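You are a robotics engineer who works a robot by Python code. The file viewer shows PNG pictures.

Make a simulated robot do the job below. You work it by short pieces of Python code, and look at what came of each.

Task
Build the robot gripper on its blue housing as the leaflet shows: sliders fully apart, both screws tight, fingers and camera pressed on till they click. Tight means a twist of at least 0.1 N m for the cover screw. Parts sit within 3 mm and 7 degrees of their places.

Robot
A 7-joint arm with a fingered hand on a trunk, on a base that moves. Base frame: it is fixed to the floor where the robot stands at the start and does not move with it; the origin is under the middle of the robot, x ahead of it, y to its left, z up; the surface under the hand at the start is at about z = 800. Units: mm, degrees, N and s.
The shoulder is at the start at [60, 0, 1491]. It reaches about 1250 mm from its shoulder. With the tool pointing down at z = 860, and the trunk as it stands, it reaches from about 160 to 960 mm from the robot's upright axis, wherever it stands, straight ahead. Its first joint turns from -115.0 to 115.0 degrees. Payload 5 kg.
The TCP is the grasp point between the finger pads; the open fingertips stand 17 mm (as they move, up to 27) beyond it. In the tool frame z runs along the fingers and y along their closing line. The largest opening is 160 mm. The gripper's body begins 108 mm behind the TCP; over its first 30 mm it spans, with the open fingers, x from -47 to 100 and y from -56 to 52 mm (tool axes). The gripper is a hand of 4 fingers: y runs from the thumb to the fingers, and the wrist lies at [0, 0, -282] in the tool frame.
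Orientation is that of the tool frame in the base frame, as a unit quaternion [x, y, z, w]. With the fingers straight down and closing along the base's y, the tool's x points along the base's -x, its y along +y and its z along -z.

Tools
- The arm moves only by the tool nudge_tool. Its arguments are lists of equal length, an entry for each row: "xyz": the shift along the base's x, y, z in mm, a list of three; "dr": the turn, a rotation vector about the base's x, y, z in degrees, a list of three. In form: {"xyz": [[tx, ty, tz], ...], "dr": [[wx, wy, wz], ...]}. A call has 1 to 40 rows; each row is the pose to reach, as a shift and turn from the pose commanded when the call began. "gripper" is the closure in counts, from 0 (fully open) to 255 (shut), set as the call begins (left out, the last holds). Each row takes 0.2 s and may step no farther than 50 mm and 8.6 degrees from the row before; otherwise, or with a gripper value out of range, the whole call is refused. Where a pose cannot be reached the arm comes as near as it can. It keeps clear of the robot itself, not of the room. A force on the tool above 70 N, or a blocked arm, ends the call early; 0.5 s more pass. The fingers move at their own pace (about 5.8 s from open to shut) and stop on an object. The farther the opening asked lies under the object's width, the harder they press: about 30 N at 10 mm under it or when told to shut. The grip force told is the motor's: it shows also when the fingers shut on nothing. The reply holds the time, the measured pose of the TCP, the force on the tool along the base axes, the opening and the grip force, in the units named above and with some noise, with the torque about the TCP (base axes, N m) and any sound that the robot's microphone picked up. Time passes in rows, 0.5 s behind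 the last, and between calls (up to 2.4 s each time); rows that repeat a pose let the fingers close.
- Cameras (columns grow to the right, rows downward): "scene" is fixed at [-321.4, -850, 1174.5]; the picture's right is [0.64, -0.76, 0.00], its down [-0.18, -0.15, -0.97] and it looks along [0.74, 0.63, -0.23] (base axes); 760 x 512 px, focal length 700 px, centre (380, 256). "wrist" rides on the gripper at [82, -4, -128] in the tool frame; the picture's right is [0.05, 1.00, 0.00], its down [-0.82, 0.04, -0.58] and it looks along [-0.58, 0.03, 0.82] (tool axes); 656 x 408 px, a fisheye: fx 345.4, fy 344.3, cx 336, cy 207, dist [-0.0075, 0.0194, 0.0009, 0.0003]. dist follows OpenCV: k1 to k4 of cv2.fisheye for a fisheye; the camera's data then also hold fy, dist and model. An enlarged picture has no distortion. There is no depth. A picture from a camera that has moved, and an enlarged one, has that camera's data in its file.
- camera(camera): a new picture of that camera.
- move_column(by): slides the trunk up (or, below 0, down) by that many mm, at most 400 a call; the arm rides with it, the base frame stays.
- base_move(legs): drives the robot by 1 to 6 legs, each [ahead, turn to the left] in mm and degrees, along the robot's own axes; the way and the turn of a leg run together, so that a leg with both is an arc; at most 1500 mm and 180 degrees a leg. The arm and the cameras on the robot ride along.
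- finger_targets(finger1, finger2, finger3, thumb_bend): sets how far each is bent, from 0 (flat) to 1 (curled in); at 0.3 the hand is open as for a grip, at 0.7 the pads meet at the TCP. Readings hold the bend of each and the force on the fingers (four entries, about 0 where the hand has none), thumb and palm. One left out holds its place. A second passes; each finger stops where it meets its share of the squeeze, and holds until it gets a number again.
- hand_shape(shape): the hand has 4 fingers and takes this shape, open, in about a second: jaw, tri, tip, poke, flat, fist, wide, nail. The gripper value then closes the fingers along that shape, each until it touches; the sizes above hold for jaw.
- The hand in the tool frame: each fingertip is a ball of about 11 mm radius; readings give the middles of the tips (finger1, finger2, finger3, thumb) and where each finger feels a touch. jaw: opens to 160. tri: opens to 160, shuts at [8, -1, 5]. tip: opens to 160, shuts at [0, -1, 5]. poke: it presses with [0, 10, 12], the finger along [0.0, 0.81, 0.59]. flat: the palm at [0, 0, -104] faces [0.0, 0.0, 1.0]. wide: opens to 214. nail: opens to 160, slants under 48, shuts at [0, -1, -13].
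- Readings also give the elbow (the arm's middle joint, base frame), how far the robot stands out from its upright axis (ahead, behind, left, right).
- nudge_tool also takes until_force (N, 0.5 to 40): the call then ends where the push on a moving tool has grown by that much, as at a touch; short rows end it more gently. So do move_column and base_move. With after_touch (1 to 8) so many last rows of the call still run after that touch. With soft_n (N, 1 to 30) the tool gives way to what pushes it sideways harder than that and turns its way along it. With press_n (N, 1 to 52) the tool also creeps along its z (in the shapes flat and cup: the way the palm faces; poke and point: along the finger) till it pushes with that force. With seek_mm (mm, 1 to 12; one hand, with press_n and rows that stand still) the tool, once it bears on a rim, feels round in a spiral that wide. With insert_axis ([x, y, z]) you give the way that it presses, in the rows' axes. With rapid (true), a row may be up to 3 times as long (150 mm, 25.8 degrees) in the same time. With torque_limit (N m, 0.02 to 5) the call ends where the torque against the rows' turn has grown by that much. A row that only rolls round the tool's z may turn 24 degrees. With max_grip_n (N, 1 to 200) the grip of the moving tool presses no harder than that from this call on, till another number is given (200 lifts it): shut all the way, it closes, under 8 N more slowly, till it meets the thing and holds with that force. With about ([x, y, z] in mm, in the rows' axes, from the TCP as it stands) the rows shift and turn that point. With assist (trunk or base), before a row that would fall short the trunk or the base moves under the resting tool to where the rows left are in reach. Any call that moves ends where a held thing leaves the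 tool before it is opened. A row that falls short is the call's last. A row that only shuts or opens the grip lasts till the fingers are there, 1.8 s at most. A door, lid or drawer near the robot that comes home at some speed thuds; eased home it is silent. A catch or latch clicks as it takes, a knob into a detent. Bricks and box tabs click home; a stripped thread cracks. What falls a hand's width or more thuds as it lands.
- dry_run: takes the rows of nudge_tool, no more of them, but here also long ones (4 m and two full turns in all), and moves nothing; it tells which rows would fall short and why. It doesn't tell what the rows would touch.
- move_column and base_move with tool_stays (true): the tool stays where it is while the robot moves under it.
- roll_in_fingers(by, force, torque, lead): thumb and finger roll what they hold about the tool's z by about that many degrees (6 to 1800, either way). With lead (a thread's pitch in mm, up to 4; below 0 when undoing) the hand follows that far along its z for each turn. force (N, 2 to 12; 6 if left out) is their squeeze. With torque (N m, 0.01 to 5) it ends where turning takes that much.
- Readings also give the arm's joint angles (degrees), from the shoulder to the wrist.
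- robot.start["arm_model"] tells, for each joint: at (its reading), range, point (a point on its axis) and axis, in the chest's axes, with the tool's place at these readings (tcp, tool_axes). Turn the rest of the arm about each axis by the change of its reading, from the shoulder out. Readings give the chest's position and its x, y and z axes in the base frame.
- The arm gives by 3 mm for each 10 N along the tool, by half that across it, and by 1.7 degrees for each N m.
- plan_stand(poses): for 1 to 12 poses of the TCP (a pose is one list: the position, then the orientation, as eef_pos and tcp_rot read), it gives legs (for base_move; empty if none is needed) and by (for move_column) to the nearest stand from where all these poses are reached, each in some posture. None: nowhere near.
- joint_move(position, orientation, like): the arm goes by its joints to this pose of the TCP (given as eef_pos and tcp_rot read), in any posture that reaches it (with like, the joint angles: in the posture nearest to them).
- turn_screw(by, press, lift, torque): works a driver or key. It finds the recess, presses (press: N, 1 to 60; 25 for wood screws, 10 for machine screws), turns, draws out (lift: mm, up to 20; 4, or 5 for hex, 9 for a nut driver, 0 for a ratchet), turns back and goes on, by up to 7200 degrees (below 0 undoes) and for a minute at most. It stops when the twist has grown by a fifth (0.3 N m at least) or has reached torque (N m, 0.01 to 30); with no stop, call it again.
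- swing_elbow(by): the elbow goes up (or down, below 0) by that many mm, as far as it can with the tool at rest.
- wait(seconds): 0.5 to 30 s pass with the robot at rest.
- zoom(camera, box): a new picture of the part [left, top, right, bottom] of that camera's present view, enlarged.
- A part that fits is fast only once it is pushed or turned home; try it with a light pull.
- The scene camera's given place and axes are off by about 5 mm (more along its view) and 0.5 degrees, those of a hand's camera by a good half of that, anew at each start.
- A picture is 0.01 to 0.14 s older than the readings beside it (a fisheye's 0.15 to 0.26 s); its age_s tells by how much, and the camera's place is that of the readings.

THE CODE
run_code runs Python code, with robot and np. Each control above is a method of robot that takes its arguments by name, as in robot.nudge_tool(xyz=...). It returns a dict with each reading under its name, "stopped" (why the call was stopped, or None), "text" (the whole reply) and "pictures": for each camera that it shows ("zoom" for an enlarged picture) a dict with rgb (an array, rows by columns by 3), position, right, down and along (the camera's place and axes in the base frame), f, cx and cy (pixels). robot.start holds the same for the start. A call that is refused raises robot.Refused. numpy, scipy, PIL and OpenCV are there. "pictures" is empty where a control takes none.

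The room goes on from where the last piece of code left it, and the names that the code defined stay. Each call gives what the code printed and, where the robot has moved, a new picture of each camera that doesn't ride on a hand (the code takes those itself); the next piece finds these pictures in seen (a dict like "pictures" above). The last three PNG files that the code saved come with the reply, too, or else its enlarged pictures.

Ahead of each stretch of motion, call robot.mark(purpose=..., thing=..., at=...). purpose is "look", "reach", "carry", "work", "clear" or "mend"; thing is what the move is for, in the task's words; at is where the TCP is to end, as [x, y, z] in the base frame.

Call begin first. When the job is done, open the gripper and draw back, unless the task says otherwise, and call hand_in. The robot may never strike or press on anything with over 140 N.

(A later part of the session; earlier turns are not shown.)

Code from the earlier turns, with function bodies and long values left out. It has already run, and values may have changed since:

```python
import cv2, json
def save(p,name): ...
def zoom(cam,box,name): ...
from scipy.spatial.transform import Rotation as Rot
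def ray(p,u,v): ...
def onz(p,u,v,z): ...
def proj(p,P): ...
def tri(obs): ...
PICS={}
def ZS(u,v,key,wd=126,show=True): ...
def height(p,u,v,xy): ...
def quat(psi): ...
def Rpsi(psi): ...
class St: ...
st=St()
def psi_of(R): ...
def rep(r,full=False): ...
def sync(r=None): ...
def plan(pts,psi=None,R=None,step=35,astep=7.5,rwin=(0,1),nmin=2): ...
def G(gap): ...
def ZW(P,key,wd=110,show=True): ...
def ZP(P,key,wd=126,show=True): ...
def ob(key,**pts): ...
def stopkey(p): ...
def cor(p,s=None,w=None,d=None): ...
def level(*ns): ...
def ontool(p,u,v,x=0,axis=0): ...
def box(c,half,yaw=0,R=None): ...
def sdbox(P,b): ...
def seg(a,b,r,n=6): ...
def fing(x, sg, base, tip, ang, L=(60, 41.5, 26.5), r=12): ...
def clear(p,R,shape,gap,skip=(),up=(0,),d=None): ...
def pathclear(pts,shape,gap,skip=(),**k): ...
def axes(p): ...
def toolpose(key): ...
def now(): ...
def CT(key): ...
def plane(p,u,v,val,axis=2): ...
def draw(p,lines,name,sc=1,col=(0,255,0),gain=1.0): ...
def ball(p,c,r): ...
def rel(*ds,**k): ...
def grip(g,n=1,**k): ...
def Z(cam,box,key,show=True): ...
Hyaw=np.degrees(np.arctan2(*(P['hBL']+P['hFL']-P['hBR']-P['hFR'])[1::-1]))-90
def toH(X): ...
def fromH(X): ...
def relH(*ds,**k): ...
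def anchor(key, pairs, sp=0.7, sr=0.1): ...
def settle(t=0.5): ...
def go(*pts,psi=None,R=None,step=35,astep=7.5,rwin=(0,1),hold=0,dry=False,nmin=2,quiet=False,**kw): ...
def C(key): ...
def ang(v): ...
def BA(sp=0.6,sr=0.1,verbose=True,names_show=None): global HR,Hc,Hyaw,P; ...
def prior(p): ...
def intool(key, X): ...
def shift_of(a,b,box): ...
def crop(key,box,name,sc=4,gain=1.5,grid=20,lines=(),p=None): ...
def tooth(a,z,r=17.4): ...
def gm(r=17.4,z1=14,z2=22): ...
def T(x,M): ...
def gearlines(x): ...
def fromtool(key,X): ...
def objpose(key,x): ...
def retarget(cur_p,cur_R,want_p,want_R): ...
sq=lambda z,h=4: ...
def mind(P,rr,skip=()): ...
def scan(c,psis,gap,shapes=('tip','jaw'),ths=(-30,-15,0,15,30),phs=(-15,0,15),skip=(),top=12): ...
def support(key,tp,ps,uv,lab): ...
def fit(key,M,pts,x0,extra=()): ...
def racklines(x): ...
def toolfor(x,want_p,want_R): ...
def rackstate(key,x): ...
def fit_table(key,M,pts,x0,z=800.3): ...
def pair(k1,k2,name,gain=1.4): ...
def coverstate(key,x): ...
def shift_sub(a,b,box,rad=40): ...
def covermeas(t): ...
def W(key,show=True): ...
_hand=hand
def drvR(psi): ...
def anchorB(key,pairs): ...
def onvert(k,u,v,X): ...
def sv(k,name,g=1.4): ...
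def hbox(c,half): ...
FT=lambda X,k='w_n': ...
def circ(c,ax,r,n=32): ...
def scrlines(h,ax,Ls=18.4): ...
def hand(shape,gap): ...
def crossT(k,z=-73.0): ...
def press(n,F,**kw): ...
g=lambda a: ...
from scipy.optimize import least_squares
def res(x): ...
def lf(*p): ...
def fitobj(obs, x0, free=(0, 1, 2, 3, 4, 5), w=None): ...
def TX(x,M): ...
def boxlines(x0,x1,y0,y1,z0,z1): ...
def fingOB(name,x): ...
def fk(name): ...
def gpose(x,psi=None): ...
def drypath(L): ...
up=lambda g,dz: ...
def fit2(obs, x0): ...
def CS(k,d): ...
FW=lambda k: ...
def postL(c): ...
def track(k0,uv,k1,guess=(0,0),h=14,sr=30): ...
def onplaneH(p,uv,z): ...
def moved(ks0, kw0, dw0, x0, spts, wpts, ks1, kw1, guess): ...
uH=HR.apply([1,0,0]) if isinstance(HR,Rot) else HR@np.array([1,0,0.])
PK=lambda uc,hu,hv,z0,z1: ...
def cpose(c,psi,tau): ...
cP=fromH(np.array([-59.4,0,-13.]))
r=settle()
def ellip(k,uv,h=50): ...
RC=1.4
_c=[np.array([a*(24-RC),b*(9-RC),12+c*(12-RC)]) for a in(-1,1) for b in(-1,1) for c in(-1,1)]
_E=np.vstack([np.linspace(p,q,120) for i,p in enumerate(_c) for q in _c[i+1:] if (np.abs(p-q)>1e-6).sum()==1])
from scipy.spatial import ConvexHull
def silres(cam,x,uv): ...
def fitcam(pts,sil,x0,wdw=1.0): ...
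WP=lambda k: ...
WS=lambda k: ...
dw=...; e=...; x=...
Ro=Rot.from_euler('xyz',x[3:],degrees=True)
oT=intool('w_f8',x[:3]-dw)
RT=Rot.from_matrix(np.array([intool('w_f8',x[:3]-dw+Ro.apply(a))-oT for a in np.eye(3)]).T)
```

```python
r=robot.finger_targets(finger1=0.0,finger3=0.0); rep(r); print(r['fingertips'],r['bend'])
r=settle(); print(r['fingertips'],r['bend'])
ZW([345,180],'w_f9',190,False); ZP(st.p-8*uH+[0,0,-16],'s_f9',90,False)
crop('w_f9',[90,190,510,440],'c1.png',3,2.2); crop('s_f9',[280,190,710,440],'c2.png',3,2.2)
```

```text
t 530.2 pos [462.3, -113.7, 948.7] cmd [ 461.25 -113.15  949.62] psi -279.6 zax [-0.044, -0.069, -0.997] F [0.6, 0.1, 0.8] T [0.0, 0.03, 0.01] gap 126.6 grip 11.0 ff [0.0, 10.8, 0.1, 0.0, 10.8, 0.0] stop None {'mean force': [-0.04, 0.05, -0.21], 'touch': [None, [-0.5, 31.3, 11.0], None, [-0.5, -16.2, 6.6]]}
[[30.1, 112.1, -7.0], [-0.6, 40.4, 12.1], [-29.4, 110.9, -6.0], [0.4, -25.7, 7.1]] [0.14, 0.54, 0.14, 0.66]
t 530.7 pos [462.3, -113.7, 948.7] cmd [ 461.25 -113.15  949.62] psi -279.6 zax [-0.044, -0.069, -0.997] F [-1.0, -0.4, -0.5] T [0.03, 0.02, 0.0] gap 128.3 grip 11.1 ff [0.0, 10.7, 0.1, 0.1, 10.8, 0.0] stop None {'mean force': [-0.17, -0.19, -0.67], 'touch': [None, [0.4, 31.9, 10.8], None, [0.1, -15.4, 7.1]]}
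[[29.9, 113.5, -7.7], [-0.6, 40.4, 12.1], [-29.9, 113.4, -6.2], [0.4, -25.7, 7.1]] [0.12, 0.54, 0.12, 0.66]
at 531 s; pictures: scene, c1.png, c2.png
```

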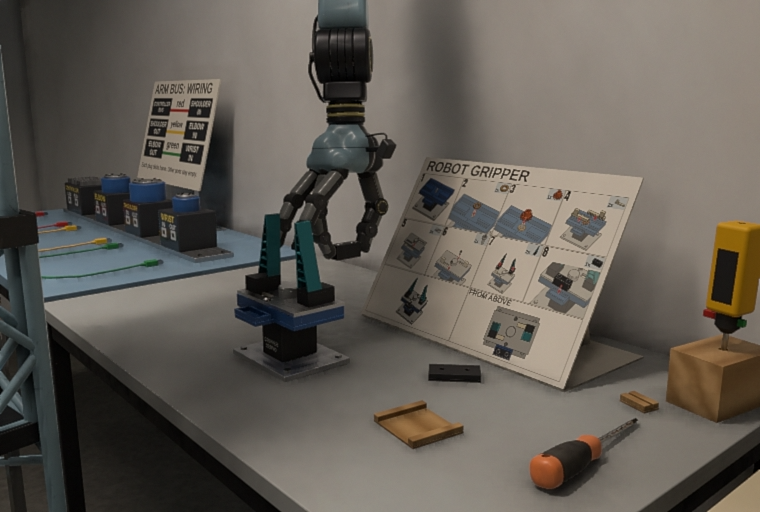

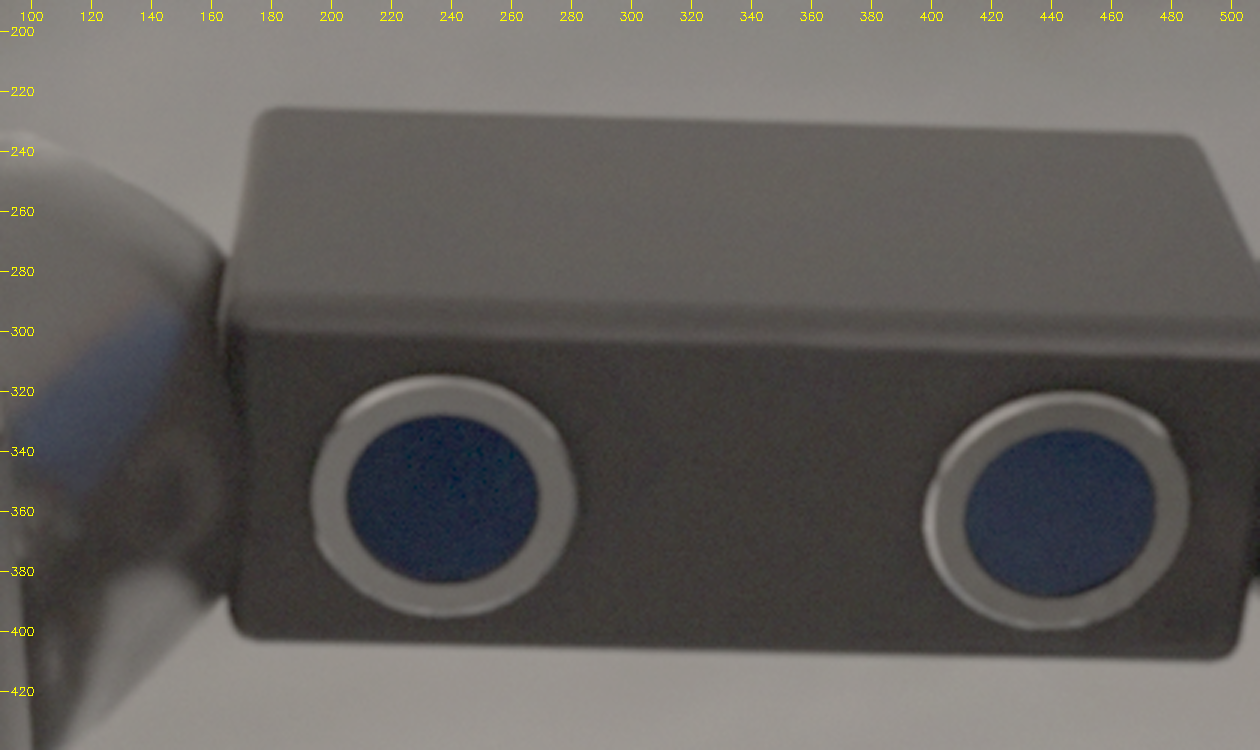

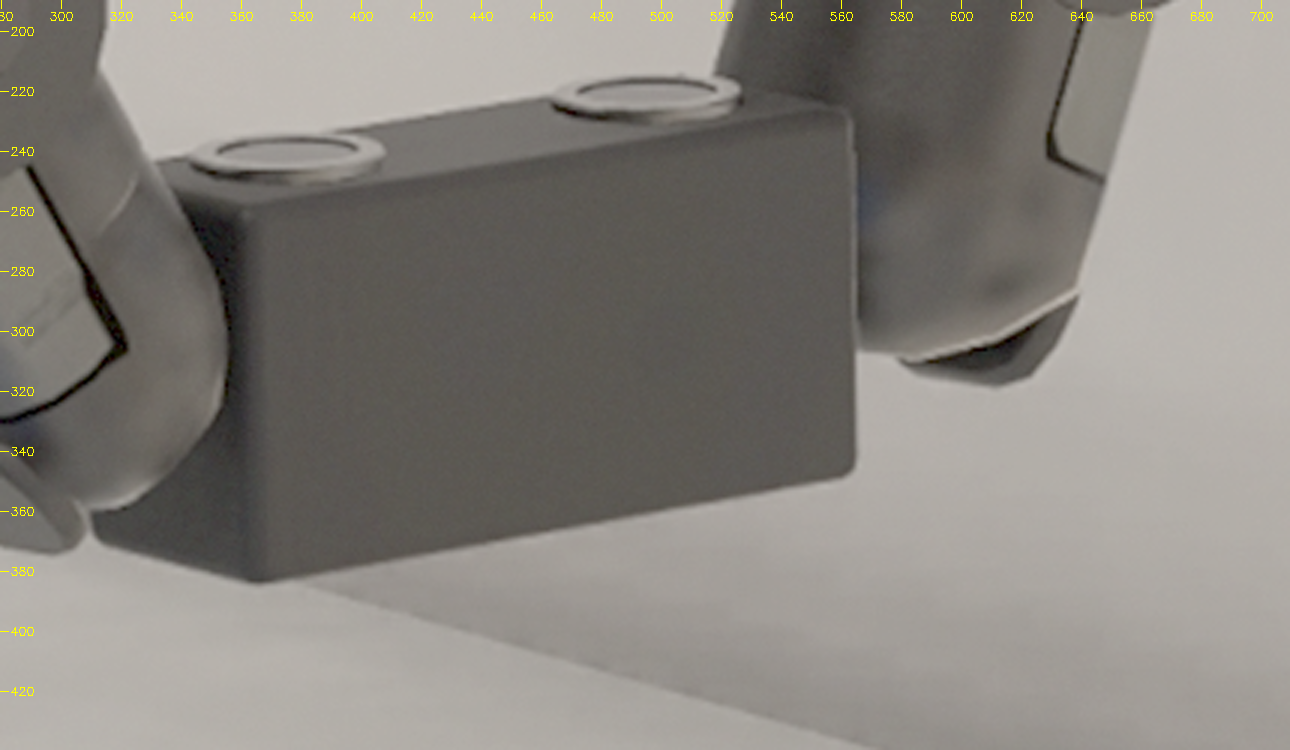

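```python
x_f8=x.copy(); Rd=Rot.from_euler('z',Hyaw+90,degrees=True)*Ro.inv(); Rn=Rd*st.R; off=Rd.apply(x[:3]-st.p)
pF=cP-off; tgt=pF+[0,0,14]; print(pF,np.round(Rn.apply([0,0,-1]),3))
def hand(shape,gap,_h=hand):
    if shape=='camg':
        s=fing(0,-1,(34,-108),(26+gap,7),15,(60,42,25),13)+fing(0,1,(38,-108),(40.4+gap,12),28)
        for x_ in (30,-30): s+=fing(x_,1,(38,-108),(113,-7),-28)
        s+=seg([0,-9,17],[0,24,18],10,5)
        H=_hand('nail',10); return np.vstack([np.array(s),H[H[:,2]<-115]])
    return _h(shape,gap)
print(clear(pF,Rn,'camg',0,skip=('pocket',),up=(0,20,40,60,80,100,120)),clear(pF,Rn,'camg',10,skip=('pocket',),up=(0,20,40)))
pts=[st.p+[-3,-2,50],np.array([430,-118,1045.]),np.array([340,-122,1060.]),tgt+[8,-1,135],tgt+[-6,1,85],tgt+[-2,0,30],tgt]
print(pathclear(pts,'camg',0,R=Rn,rwin=(0.1,0.55))); go(*pts,R=Rn,rwin=(0.1,0.55),step=20,dry=True)
```

```text
[ 259.07 -112.52  902.38] [-0.06  0.05  1.  ]
[('housing', 5), ('scrF', 9), ('fRb2', 12), ('fRb3', 12)] [('housing', 4), ('scrF', 9), ('fRb2', 12), ('fRb3', 12)]
[('fLb3', -1), ('pocket', 5), ('fLb1', 7), ('housing', 7)]
30 every row is in reach
fingertips at the last pose, as now bent (base frame): [[271.0, -229.0, 929.0], [254.0, -153.0, 905.0], [212.0, -219.0, 925.0], [265.0, -88.0, 908.0]]
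at 531 s; pictures: scene
```

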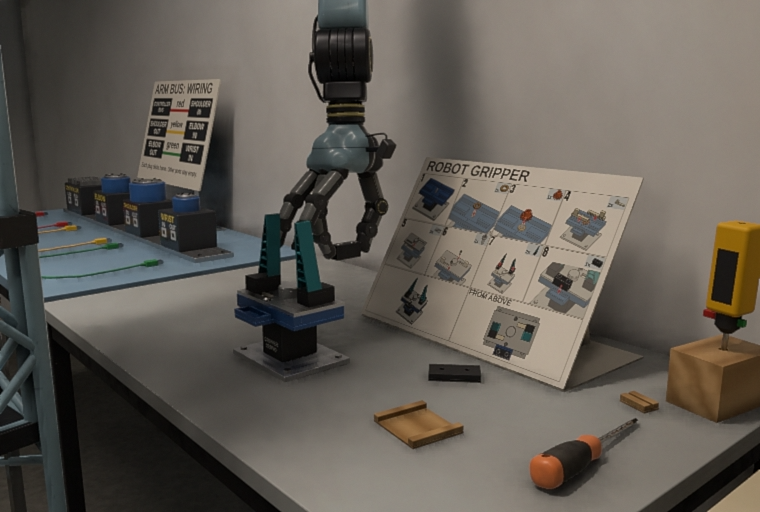

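```python
print(clear(st.p,st.R,'camg',0))
pts=[st.p+[16,-4,45],np.array([462,-120,1042.]),np.array([345,-122,1062.]),tgt+[8,-1,138],tgt+[-7,1,88],tgt+[-3,0,30],tgt]
print(pathclear(pts,'camg',0,skip=('pocket','housing'),R=Rn,rwin=(0.12,0.58))); go(*pts,R=Rn,rwin=(0.12,0.58),step=20,dry=True)
```

```text
[('fLb1', 7), ('fLb2', 11), ('fLb0', 14), ('fLb3', 22)]
[('fLb1', 8), ('scrF', 8), ('fLb2', 11), ('fRb3', 12)]
29 every row is in reach
fingertips at the last pose, as now bent (base frame): [[271.0, -229.0, 929.0], [254.0, -153.0, 905.0], [212.0, -219.0, 925.0], [265.0, -88.0, 908.0]]
at 531 s; pictures: scene
```

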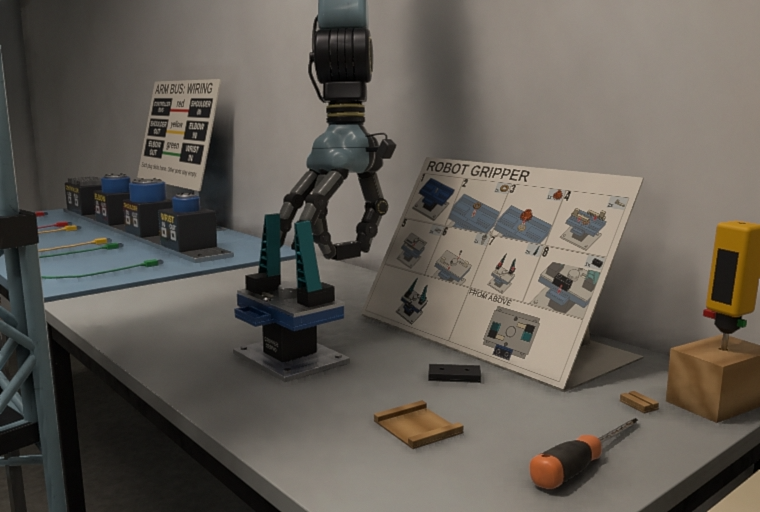

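```python
robot.mark(purpose='carry',thing='camera',at=list(map(float,pF)))
go(*pts,R=Rn,rwin=(0.12,0.58),step=20); st.psi=psi_of(Rn); r=settle(); print(r['fingertips'],r['joint angles'])
ZW([345,180],'w_g1',190); ZP(fromH(np.array([-59,0,4.])),'s_g1',80,True)
```

```text
t 536.8 pos [260.9, -112.9, 916.2] cmd [ 259.07 -112.52  916.38] psi -189.6 zax [0.051, -0.036, -0.998] F [0.0, 0.3, -0.3] T [0.02, 0.04, 0.04] gap 128.2 grip 11.3 ff [0.1, 10.9, 0.0, 0.1, 10.7, 0.1] stop None {'touch': [None, [0.5, 32.1, 10.8], None, [0.1, -16.7, 7.8]], "joints allow a turn about the tool's z of": [240.0, 0.0]}
t 537.3 pos [260.7, -113.1, 916.6] cmd [ 259.07 -112.52  916.38] psi -189.6 zax [0.051, -0.036, -0.998] F [0.6, 0.4, -0.3] T [0.01, -0.01, 0.0] gap 128.2 grip 11.0 ff [0.1, 10.8, 0.1, 0.0, 10.9, 0.0] stop None {'mean force': [0.01, 0.16, -0.11], 'touch': [None, [0.3, 31.4, 11.1], None, [0.0, -15.6, 6.8]]}
[[29.9, 113.5, -7.7], [-0.6, 40.4, 12.1], [-29.9, 113.4, -6.2], [0.4, -25.7, 7.1]] [-31.0, 106.8, -26.2, 131.8, 155.8, 63.6, -29.7]
at 537 s; pictures: scene, w_g1.png, s_g1.png
```

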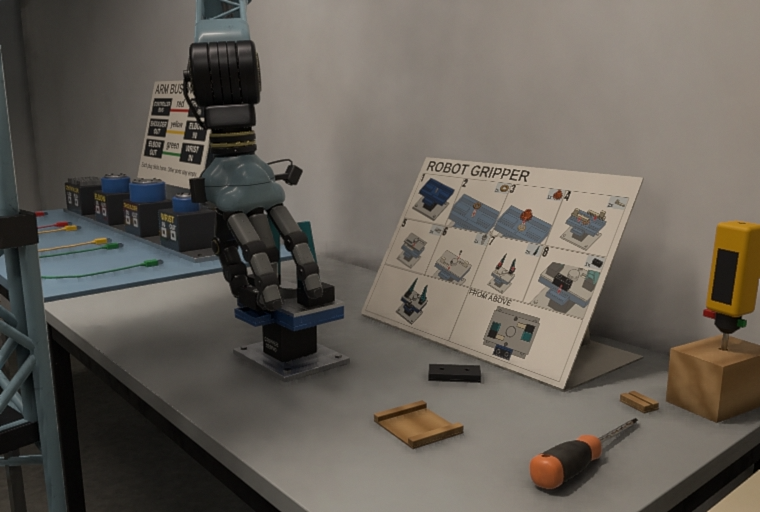

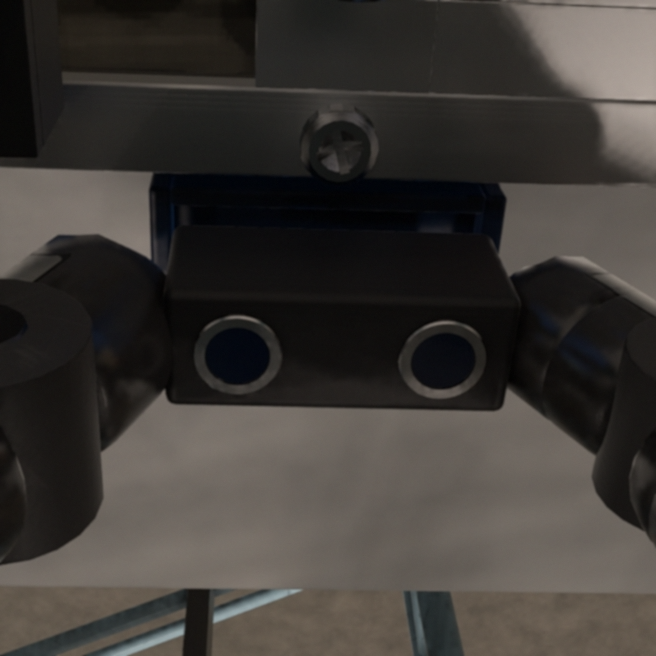

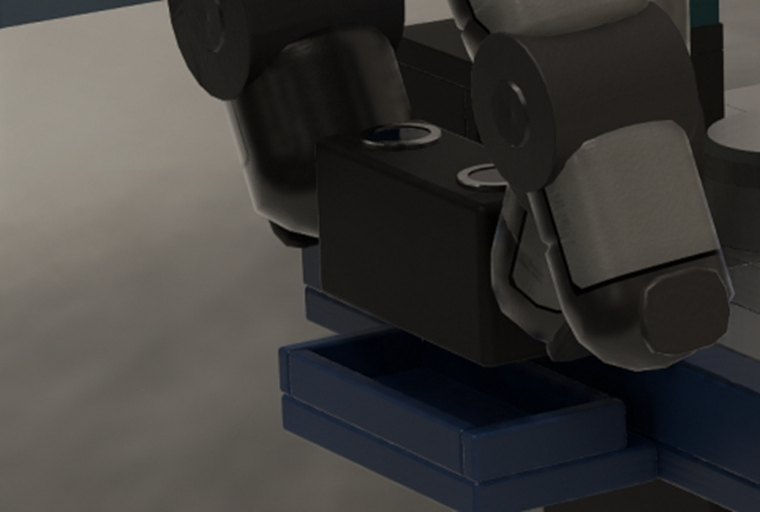

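```python
L=PK(-59.4,9.4,24.4,-13,-6.0)[1:2]+PK(-59.4,12.4,27.4,-13,-6.0)[1:2]
crop('s_g1',[270,110,660,450],'c1.png',3,2.4,lines=L); crop('w_g1',[130,90,550,300],'c2.png',3,2.4,lines=L+[[fromH(np.array([-35.5,0,9.3]))]])
```

```text
at 537 s; pictures: c1.png, c2.png
```

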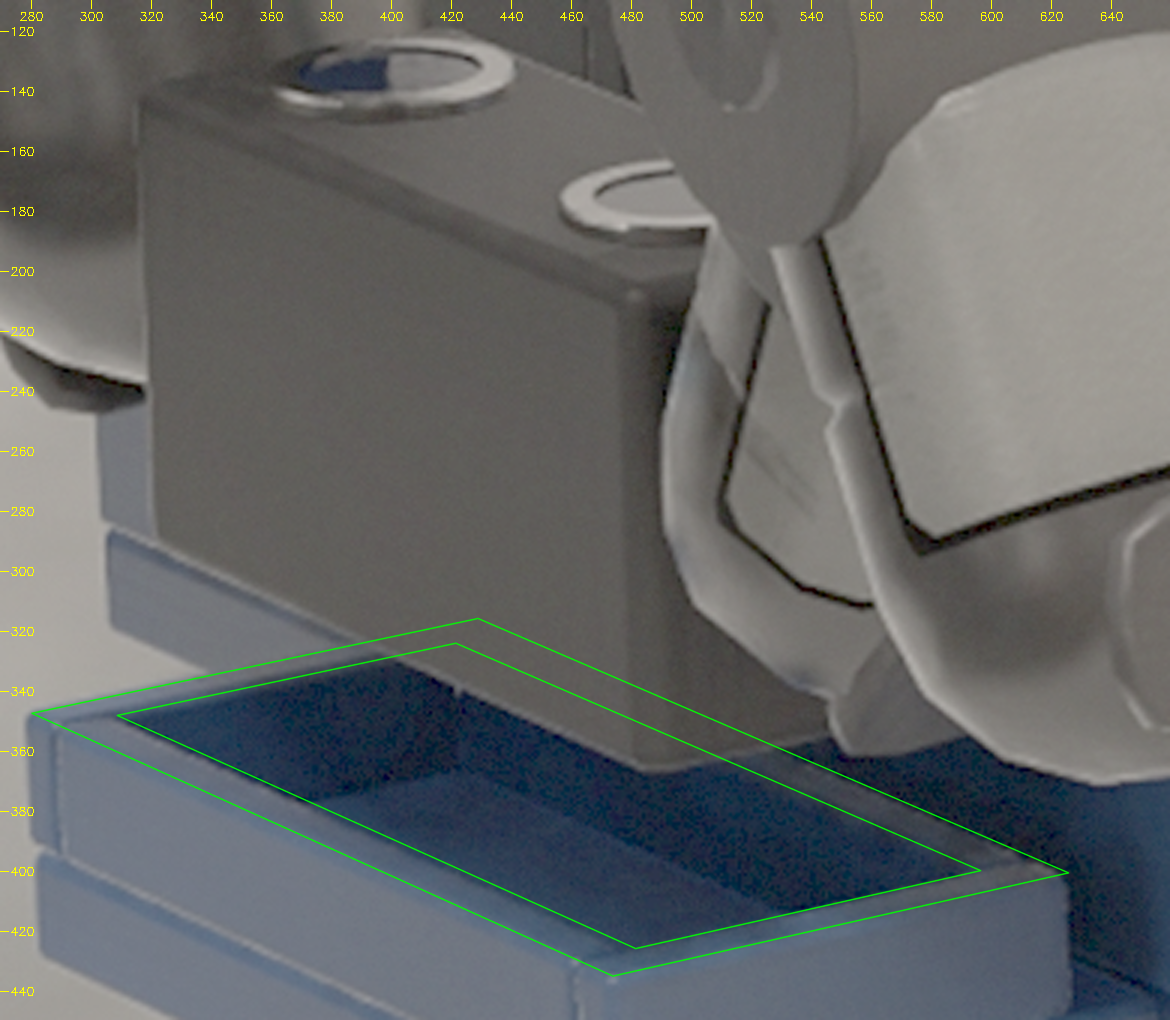

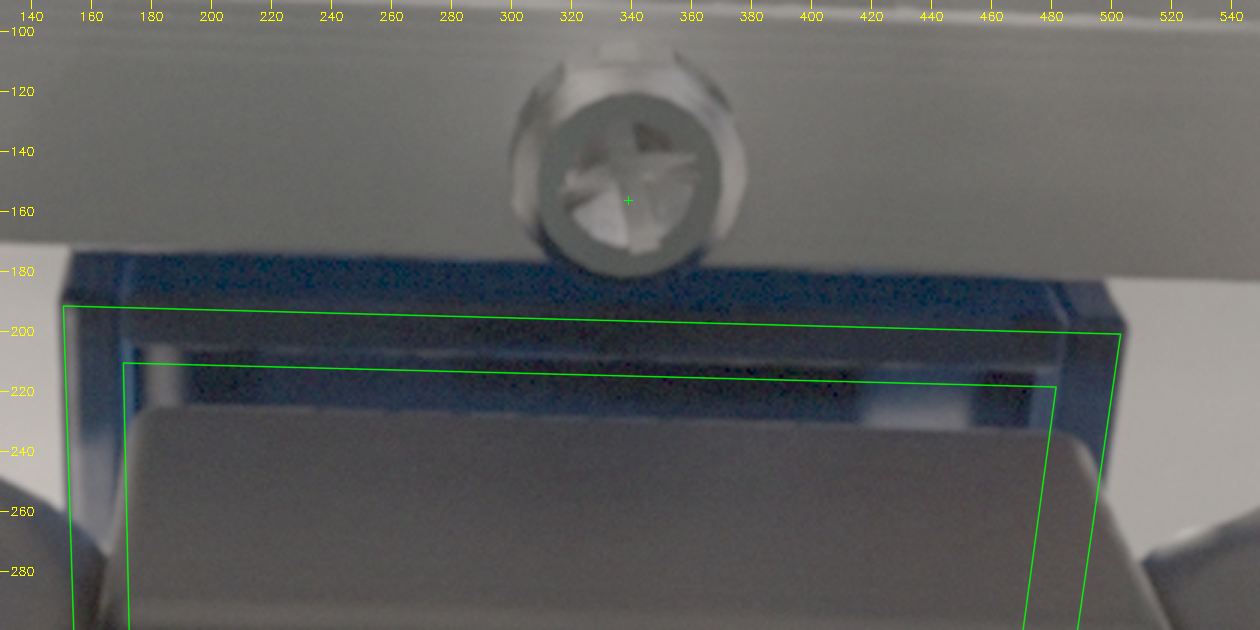

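```python
def fitcam2(pts,sil,fix,x0):
    def f(z):
        cams={k:(CS(k,z[6:]) if PICS[k]['cam']=='wrist' else C(k)) for k in set([p[0] for p in pts+sil])}
        return np.r_[np.concatenate([proj(cams[k],TX(z[:6],m))[0]-uv for k,uv,m in pts]),[silres(cams[k],z[:6],uv) for k,uv in sil],np.concatenate([proj(cams[k],fromH(np.array(m,float)))[0]-uv for k,uv,m in fix]),z[6:]*0.5]
    s=least_squares(f,np.r_[x0,0,0,0]); return s.x[:6],s.x[6:],np.round(s.fun,1)
SP=[('s_g1',(400.5,133.5),(14,0,24.7)),('s_g1',(497,174),(-14,0,24.7))]; SS=[('s_g1',uv) for uv in ((317.5,200),(320.5,275),(350,306),(460,357),(520,361),(470,141))]
FX=[('w_g1',(173,204.5),(-50,24.4,-6)),('w_g1',(481,212.5),(-50,-24.4,-6)),('w_g1',(339.5,151.5),(-35.5,0,9.3))]
print(ellip('w_g1',(237,356)),ellip('w_g1',(443,361)),ellip('w_f8',(237,356)),ellip('w_f8',(443,361)))
x,dw,e=fitcam2(WP('w_g1')+SP,WS('w_g1')+SS,FX,np.r_[cP+[0,0,14],0,0,Hyaw+90]); print(x,dw,e,toH(x[:3]),x[5]-Hyaw-90)
x_g1,dw_g1=x.copy(),dw.copy()
```

```text
(np.float64(236.86638237384506), np.float64(354.95593461265105)) (np.float64(443.046004842615), np.float64(359.7296206618241)) (np.float64(237.82588597842835), np.float64(355.5273497688752)) (np.float64(443.1660201706749), np.float64(359.74437548487197))
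[ 258.96 -120.5   891.66   -0.05   -0.31   80.35] [-0.38  0.23  1.24] [ 1.  -1.  -0.4 -0.6 -1.1  1.5  1.   1.9 -1.   0.1 -0.6 -1.4  0.9  0.4 -0.8 -0.6  0.8  1.3  0.5 -1.4 -0.9  0.6  0.6  0.6  0.1 -0.8 -0.2  0.1  0.6] [-58.64  -0.35   1.95] -0.6101430121644995
at 537 s; pictures: none, as the robot has not moved
```

```python
dH=fromH(np.array([-0.6,0.25,-6.9]))-fromH(np.zeros(3))
go(st.p+dH,R=Rot.from_euler('z',0.5,degrees=True)*st.R,step=2.3); settle()
ZW([345,180],'w_g2',190,False); ZP(fromH(np.array([-59,0,4.])),'s_g2',80,False)
def refit(n,dH):
    ks,kw='s_g%d'%n,'w_g%d'%n; X=TX(x_g1,(14,0,24.7)); gs=proj(C(ks),X+dH)[0]-proj(C(ks),X)[0]
    uv,sc=track('s_g1',SP[0][1],ks,gs,h=30,sr=14); sp=[(ks,uv,SP[0][2])]; print(np.round(uv,1),sc)
    fx=[]; cw=CS('w_g1',dw_g1)
    for k,uv,m in FX:
        X=fromH(np.array(m,float)); uv2,sc=track(k,uv,kw,proj(cw,X-dH)[0]-proj(cw,X)[0],h=12 if m[2]<0 else 25,sr=14); print(np.round(uv2,1),sc)
        if sc>0.8: fx.append((kw,uv2,m))
    sh=[np.array(ellip(kw,uv))-ellip('w_g1',uv) for uv in ((237,356),(443,361))]; print('in hand',sh)
    return sp,fx
sp,fx=refit(2,dH)
crop('s_g2',[270,140,660,480],'c1.png',3,2.4,lines=L); crop('w_g2',[130,100,550,310],'c2.png',3,2.4)
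```

```text
t 538.8 pos [258.6, -113.0, 909.0] cmd [ 258.52 -112.18  909.48] psi -189.1 zax [0.057, -0.043, -0.997] F [-0.8, -1.0, 0.2] T [0.04, 0.01, 0.01] gap 128.2 grip 10.9 ff [0.1, 10.8, 0.1, 0.0, 10.9, 0.1] stop None {'touch': [None, [0.3, 32.0, 10.5], None, [1.0, -15.6, 7.5]], "joints allow a turn about the tool's z of": [240.0, 0.0]}
t 539.3 pos [258.7, -112.9, 909.0] cmd [ 258.52 -112.18  909.48] psi -189.1 zax [0.057, -0.043, -0.997] F [-0.5, 0.2, -0.9] T [-0.01, -0.01, 0.01] gap 128.2 grip 10.3 ff [0.0, 10.7, 0.0, 0.0, 10.7, 0.0] stop None {'mean force': [-0.35, 0.11, -0.33], 'touch': [None, [-0.2, 31.9, 11.1], None, [-0.1, -16.0, 7.2]]}
[395.1 181.8] 0.86
[167.1 226.1] 0.52
[486.5 222. ] 0.76
[341.8 158.1] 0.96
in hand [array([0.1 , 0.06]), array([-0.03,  0.4 ])]
at 539 s; pictures: scene, c1.png, c2.png
```

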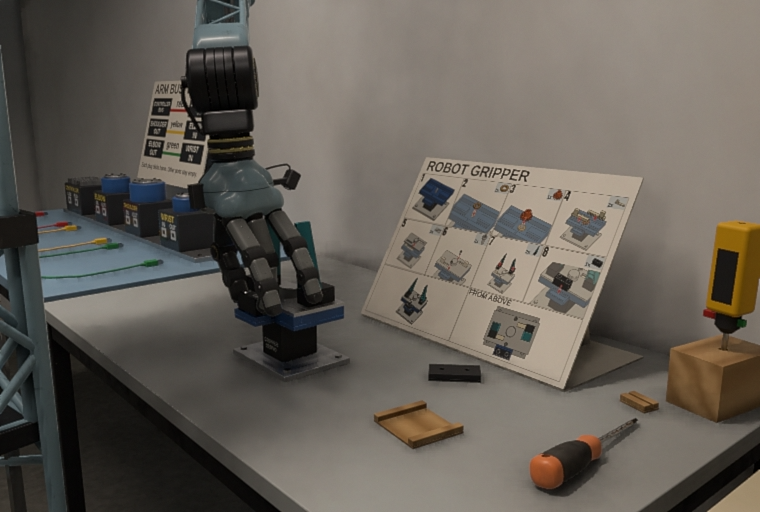

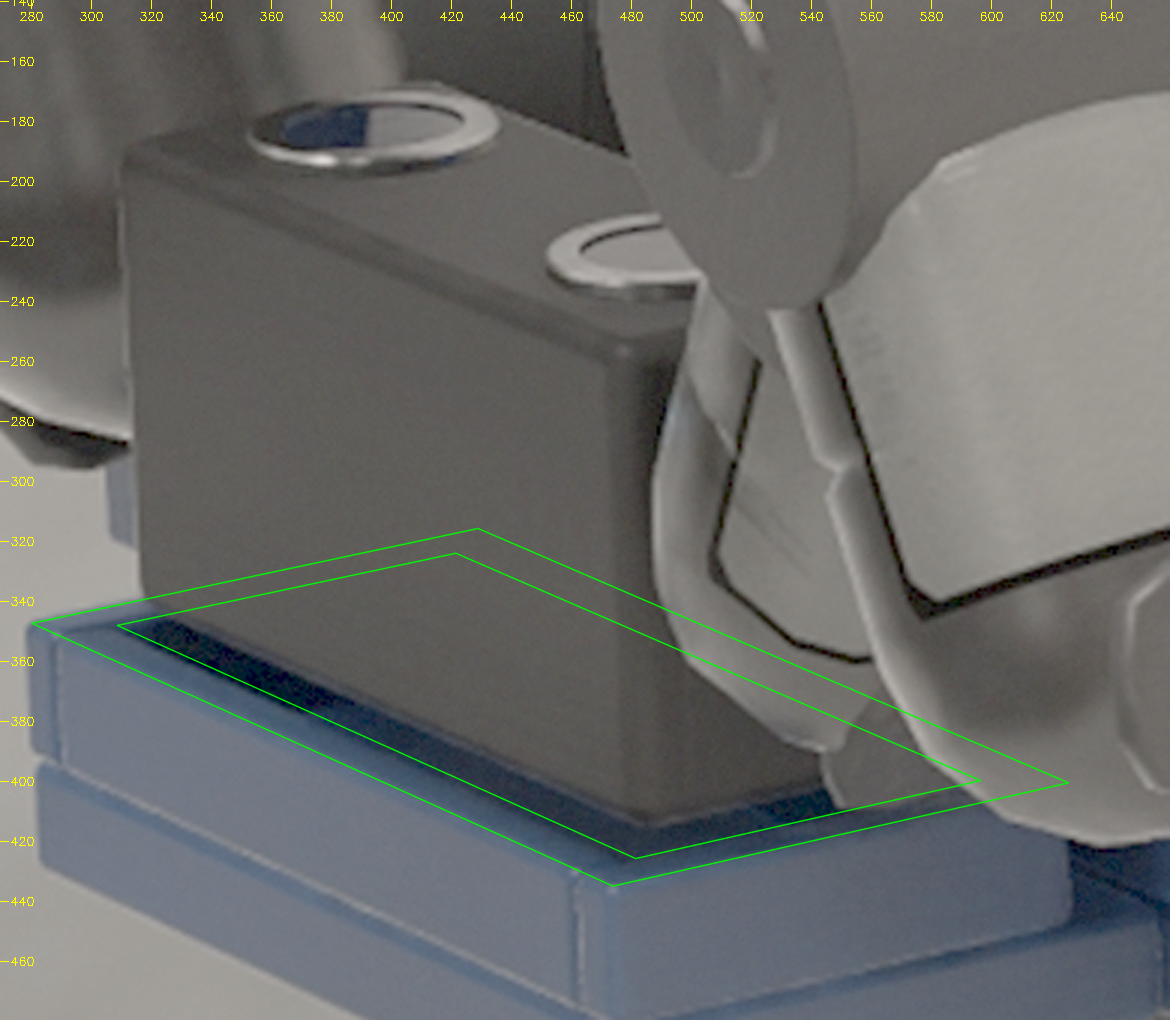

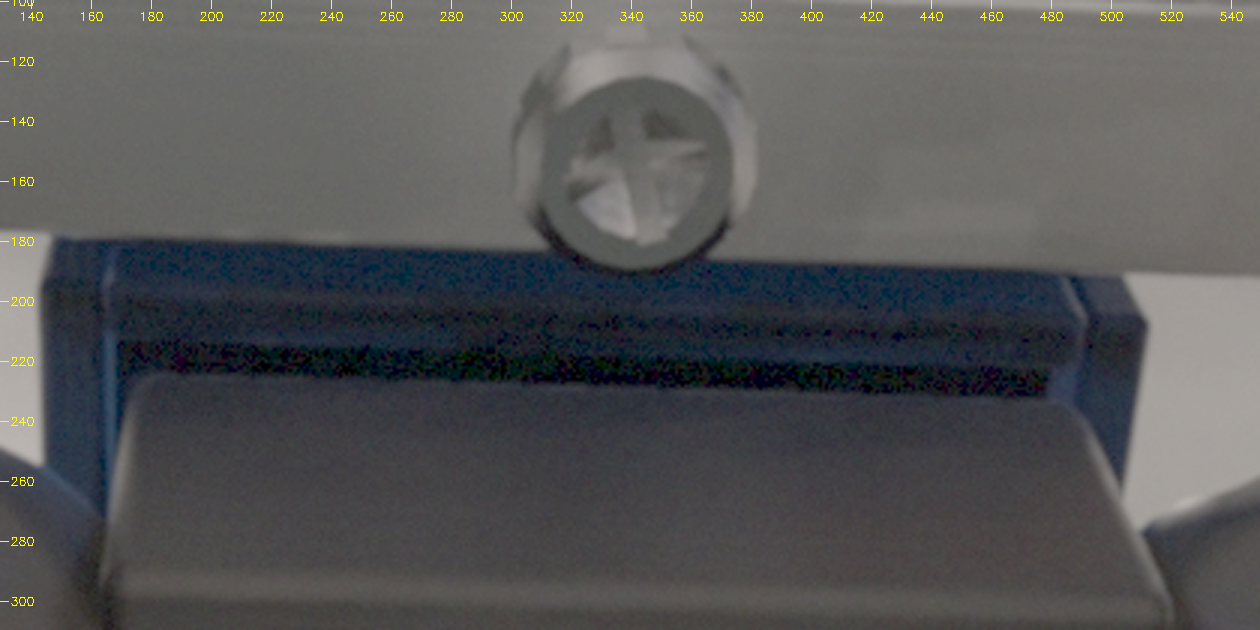

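```python
SP2=[('s_g2',(395,182),(14,0,24.7)),('s_g2',(493,223),(-14,0,24.7))]; SS2=[('s_g2',uv) for uv in ((312.5,250),(316.5,325),(350,356),(460,406.5),(520,407),(470,188))]
FX2=[('w_g2',(168,212),(-50,24.4,-6)),('w_g2',(488,222),(-50,-24.4,-6)),('w_g2',(341.8,158),(-35.5,0,9.3))]
x,dw,e=fitcam2(WP('w_g2')+SP2,WS('w_g2')+SS2,FX2,np.r_[cP+[0,0,8],0,0,Hyaw+90]); h=toH(x[:3]); print(x,dw,e,h,x[5]-Hyaw-90)
if np.hypot(h[0]+59.4,h[1])<0.55:
    r=rel([0,0,-11],step=1.4,until_force=6); r=settle(); print(r['fingertips'])
    ZW([345,180],'w_g3',190); ZP(fromH(np.array([-59,0,4.])),'s_g3',80,True)
    print(track('s_g2',(395,182),'s_g3',(1,45),h=30,sr=20))
```

```text
[ 257.78 -120.7   884.89   -0.46   -0.18   80.73] [0.06 0.14 1.03] [ 1.2 -1.1 -0.1 -0.6 -1.1  0.3  0.5  0.7 -1.4 -0.1 -0.5 -1.4  0.7  0.3 -0.7 -0.9  1.3  1.4 -0.5  0.4 -1.2  0.8 -0.2  1.   0.6 -0.6  0.   0.1  0.5] [-59.78  -0.74  -4.82] -0.23058089245304814
at 539 s; pictures: none, as the robot has not moved
```

```python
dH=fromH(np.array([0.3,0.6,-0.3]))-fromH(np.zeros(3))
rel(dH,nmin=1); settle()
ZW([345,180],'w_g3',190,False); ZP(fromH(np.array([-59,0,4.])),'s_g3',80,False)
x_g2,dw_g2=x.copy(),dw.copy()
def shiftg(ks,kw,g):
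    cw=CS('w_g2',dw_g2); X=TX(x_g2,(14,0,24.7)); Y=fromH(np.array([-35.5,0,9.3])); g=np.array(g,float)
    a,s1=track('s_g2',proj(C(ks),X)[0],ks,proj(C(ks),X+g)[0]-proj(C(ks),X)[0],h=30,sr=18); b,s2=track('w_g2',proj(cw,Y)[0],kw,proj(cw,Y-g)[0]-proj(cw,Y)[0],h=25,sr=14)
    s=least_squares(lambda d:np.r_[proj(C(ks),X+d)[0]-a,proj(cw,Y-d)[0]-b],g); return toH(x_g2[:3]+s.x),s1,s2,np.round(s.fun,1)
print(shiftg('s_g3','w_g3',dH))
```

```text
t 539.8 pos [259.8, -110.7, 909.2] cmd [ 258.91 -111.64  909.18] psi -189.1 zax [0.057, -0.043, -0.997] F [0.4, 0.1, -0.7] T [0.01, 0.0, 0.01] gap 128.2 grip 10.6 ff [0.1, 10.8, 0.1, 0.0, 10.7, 0.0] stop None {'touch': [None, [-0.8, 31.8, 10.9], None, [0.0, -16.0, 7.4]], "joints allow a turn about the tool's z of": [240.0, 0.0]}
t 540.3 pos [259.8, -110.6, 909.2] cmd [ 258.91 -111.64  909.18] psi -189.1 zax [0.057, -0.043, -0.997] F [-0.2, 0.0, -0.3] T [0.01, 0.01, -0.02] gap 128.2 grip 11.3 ff [0.0, 10.8, 0.0, 0.0, 10.8, 0.0] stop None {'mean force': [0.38, -0.22, -0.41], 'touch': [None, [-0.5, 32.8, 11.4], None, [0.5, -16.2, 6.3]]}
(array([-58.97,   0.19,  -5.12]), 0.95, 0.98, array([ 0.7,  0.1,  0.4, -0.5]))
at 540 s; pictures: scene, 1015_zoom.png, 1016_zoom.png
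```

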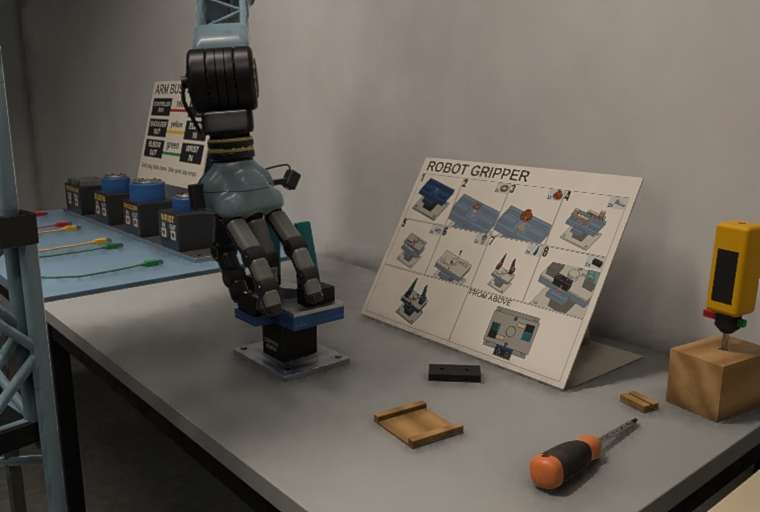

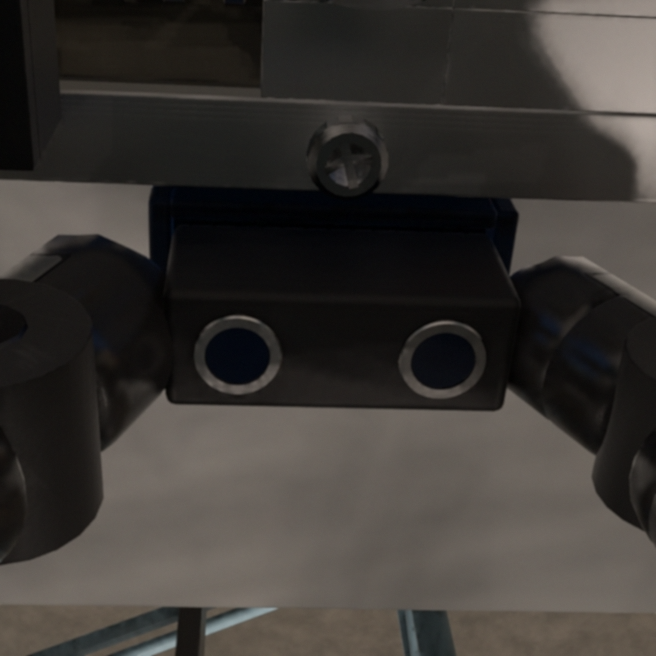

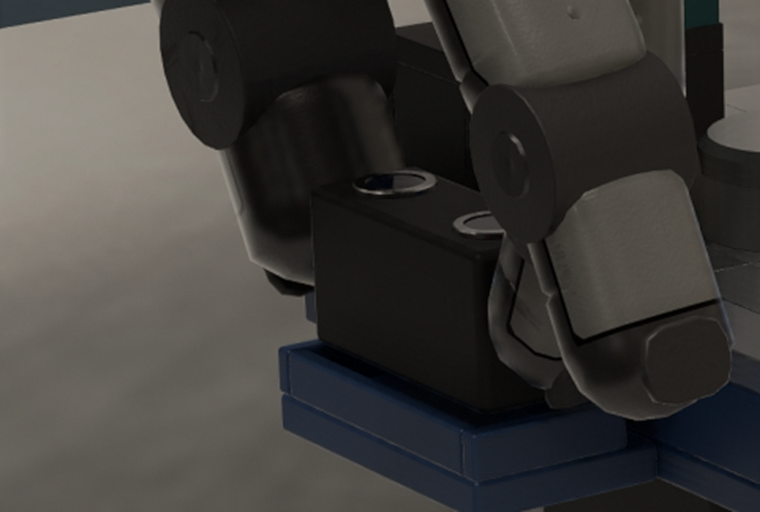

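```python
r=rel([-0.2,0,-11],step=1.4,until_force=6); r=settle(); print(r['fingertips'])
ZW([345,180],'w_g4',190); ZP(fromH(np.array([-59,0,4.])),'s_g4',80,True)
print(shiftg('s_g4','w_g4',[0.6,0.6,r['eef_pos'][2]-909.3]))
```

```text
t 542.9 pos [260.1, -111.8, 901.9] cmd [ 258.78 -111.64  901.91] psi -189.2 zax [0.057, -0.045, -0.997] F [-0.8, -0.3, 1.8] T [-0.01, 0.03, 0.02] gap 128.0 grip 11.9 ff [0.0, 12.1, 0.1, 0.0, 11.6, 0.1] stop stopped in row 10: the force on the tool changed by as much as was asked; the commanded pose now lies on the row's line, as far along as the tool got {'touch': [None, [0.3, 32.5, 12.0], None, [-0.3, -16.3, 7.0]], "joints allow a turn about the tool's z of": [240.0, 0.0], 'heard': 'snap', 'stopped in row 10': "the force on the tool changed by as much as was asked; the commanded pose now lies on the row's line, as far along as the tool got"}
t 543.4 pos [260.1, -111.8, 901.9] cmd [ 258.78 -111.64  901.91] psi -189.0 zax [0.055, -0.042, -0.998] F [-1.1, 0.0, 1.1] T [-0.02, 0.02, -0.03] gap 128.0 grip 12.3 ff [0.0, 12.2, 0.1, 0.1, 11.5, 0.1] stop None {'mean force': [-0.91, -0.38, 1.37], 'touch': [None, [-0.2, 31.2, 12.1], None, [0.7, -16.1, 6.9]]}
[[29.9, 113.5, -7.7], [-0.6, 40.4, 12.1], [-29.9, 113.4, -6.2], [0.4, -25.7, 7.1]]
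(array([-59.38,   0.06, -12.65]), 0.9, 0.96, array([ 0.9,  0.2,  0.5, -0.6]))
at 543 s; pictures: scene, w_g4.png, s_g4.png
```

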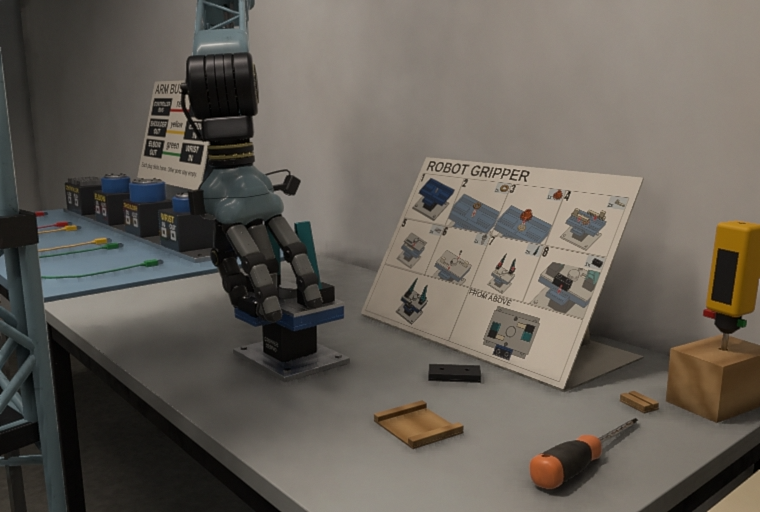

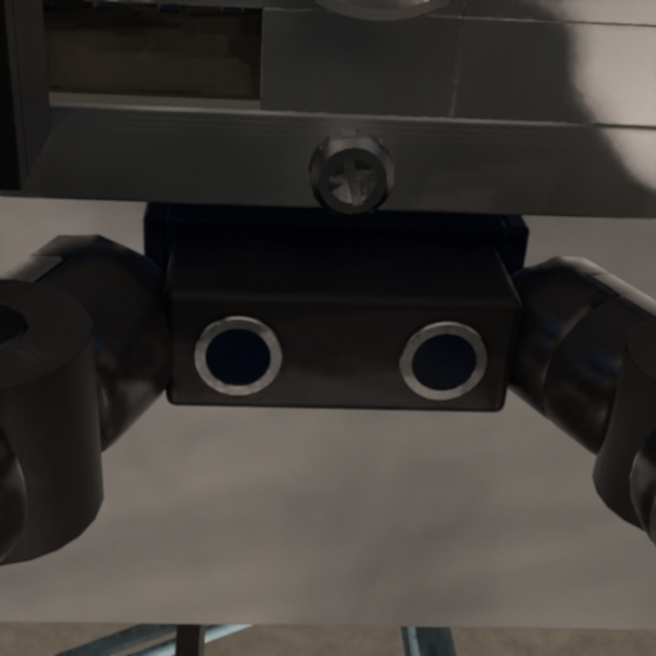

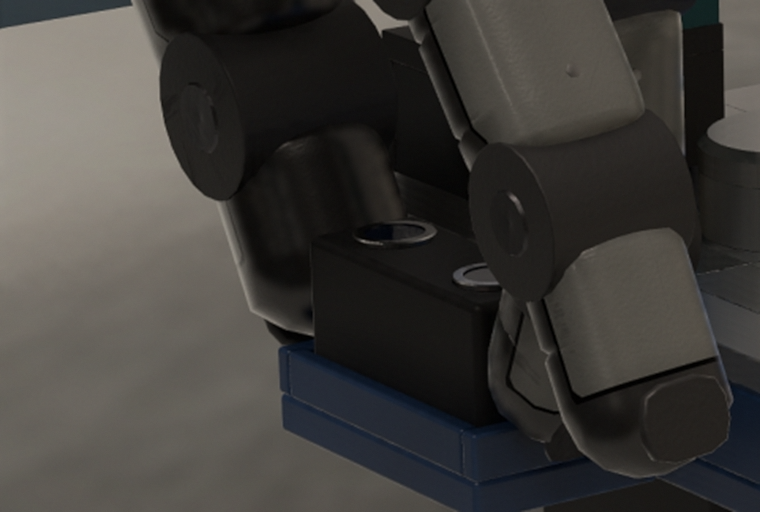

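```python
robot.mark(purpose='work',thing='camera',at=[258.8,-111.6,903.7])
r=rel([0,0,1.9],step=0.9,hold=3)
ZP(fromH(np.array([-59,0,4.])),'s_g5',80,False); print(track('s_g4',(396,233),'s_g5',h=30,sr=20))
```

```text
t 544.9 pos [260.1, -111.8, 902.2] cmd [ 258.78 -111.64  903.81] psi -189.0 zax [0.055, -0.042, -0.998] F [-0.8, -1.3, -3.0] T [0.0, 0.01, -0.01] gap 128.1 grip 11.7 ff [0.0, 12.0, 0.1, 0.0, 11.2, 0.0] stop None {'mean force': [-0.64, -0.67, -3.22], 'touch': [None, [0.6, 31.3, 11.6], None, [0.8, -16.8, 7.2]], "joints allow a turn about the tool's z of": [240.0, 0.0]}
((np.float32(396.1264), np.float32(232.96216)), 0.98)
at 545 s; pictures: scene, 1025_zoom.png
```

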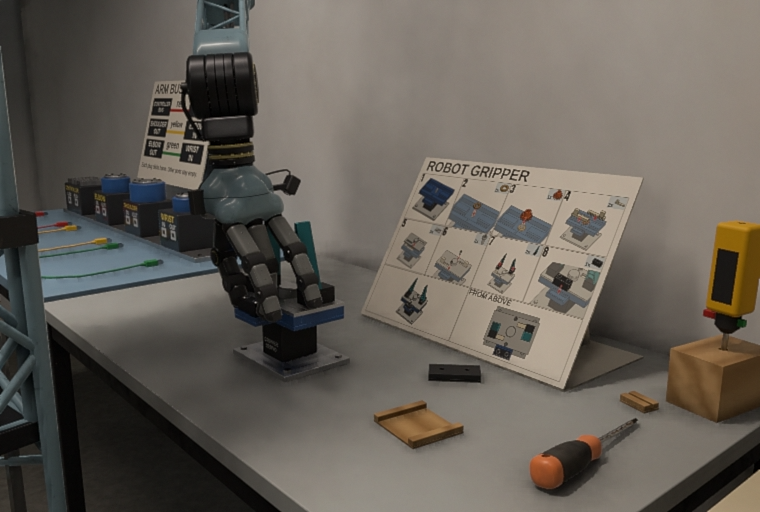

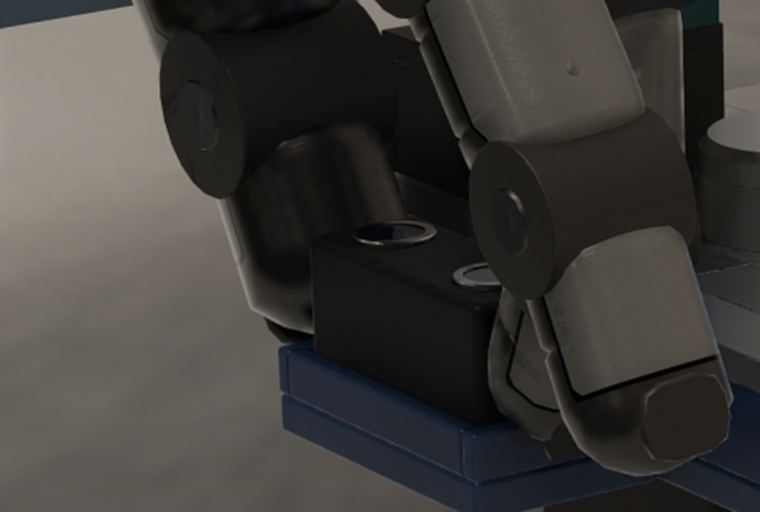

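```python
robot.mark(purpose='clear',thing='camera',at=[350.0,-290.0,1120.0])
rel([0,0,-1.0],nmin=1,quiet=True)
r=robot.finger_targets(finger2=0.48,thumb_bend=0.55); rep(r); print(r['fingertips'],r['bend'])
ZW([345,180],'w_g6',260); ZP(fromH(np.array([-59,0,4.])),'s_g6',80,True); print(track('s_g4',(396,233),'s_g6',h=22,sr=20))
pts=[st.p+[-2,0,25],st.p+[-6,1,80],st.p+[0,-2,140],np.array([290,-175,1085.]),np.array([350,-290,1120.])]
print(pathclear(pts,'camg',14,skip=('pocket','housing'),psi=-200,rwin=(0.5,1))); go(*pts,psi=-200,rwin=(0.5,1),step=25,dry=True)
```

```text
t 546.5 pos [260.1, -111.9, 902.2] cmd [ 258.78 -111.64  902.81] psi -189.0 zax [0.055, -0.042, -0.998] F [-0.4, 0.0, -0.6] T [-0.02, 0.02, 0.02] gap 158.1 grip 0.0 ff [0.0, 0.0, 0.0, 0.0, 0.1, 0.0] stop None {'mean force': [-0.41, 0.03, -0.9]}
[[29.6, 126.3, -16.2], [0.1, 56.6, 6.5], [-29.9, 125.9, -16.0], [0.4, -44.9, 5.0]] [0.01, 0.47, 0.0, 0.55]
((np.float32(395.88354), np.float32(232.86517)), 0.5)
[('scrF', 9), ('fRb2', 12), ('fRb3', 12), ('fLbase', 16)]
20 every row is in reach
fingertips at the last pose, as now bent (base frame): [[336.0, -420.0, 1134.0], [332.0, -343.0, 1112.0], [280.0, -399.0, 1135.0], [366.0, -249.0, 1115.0]]
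at 546 s; pictures: scene, w_g6.png, s_g6.png
```

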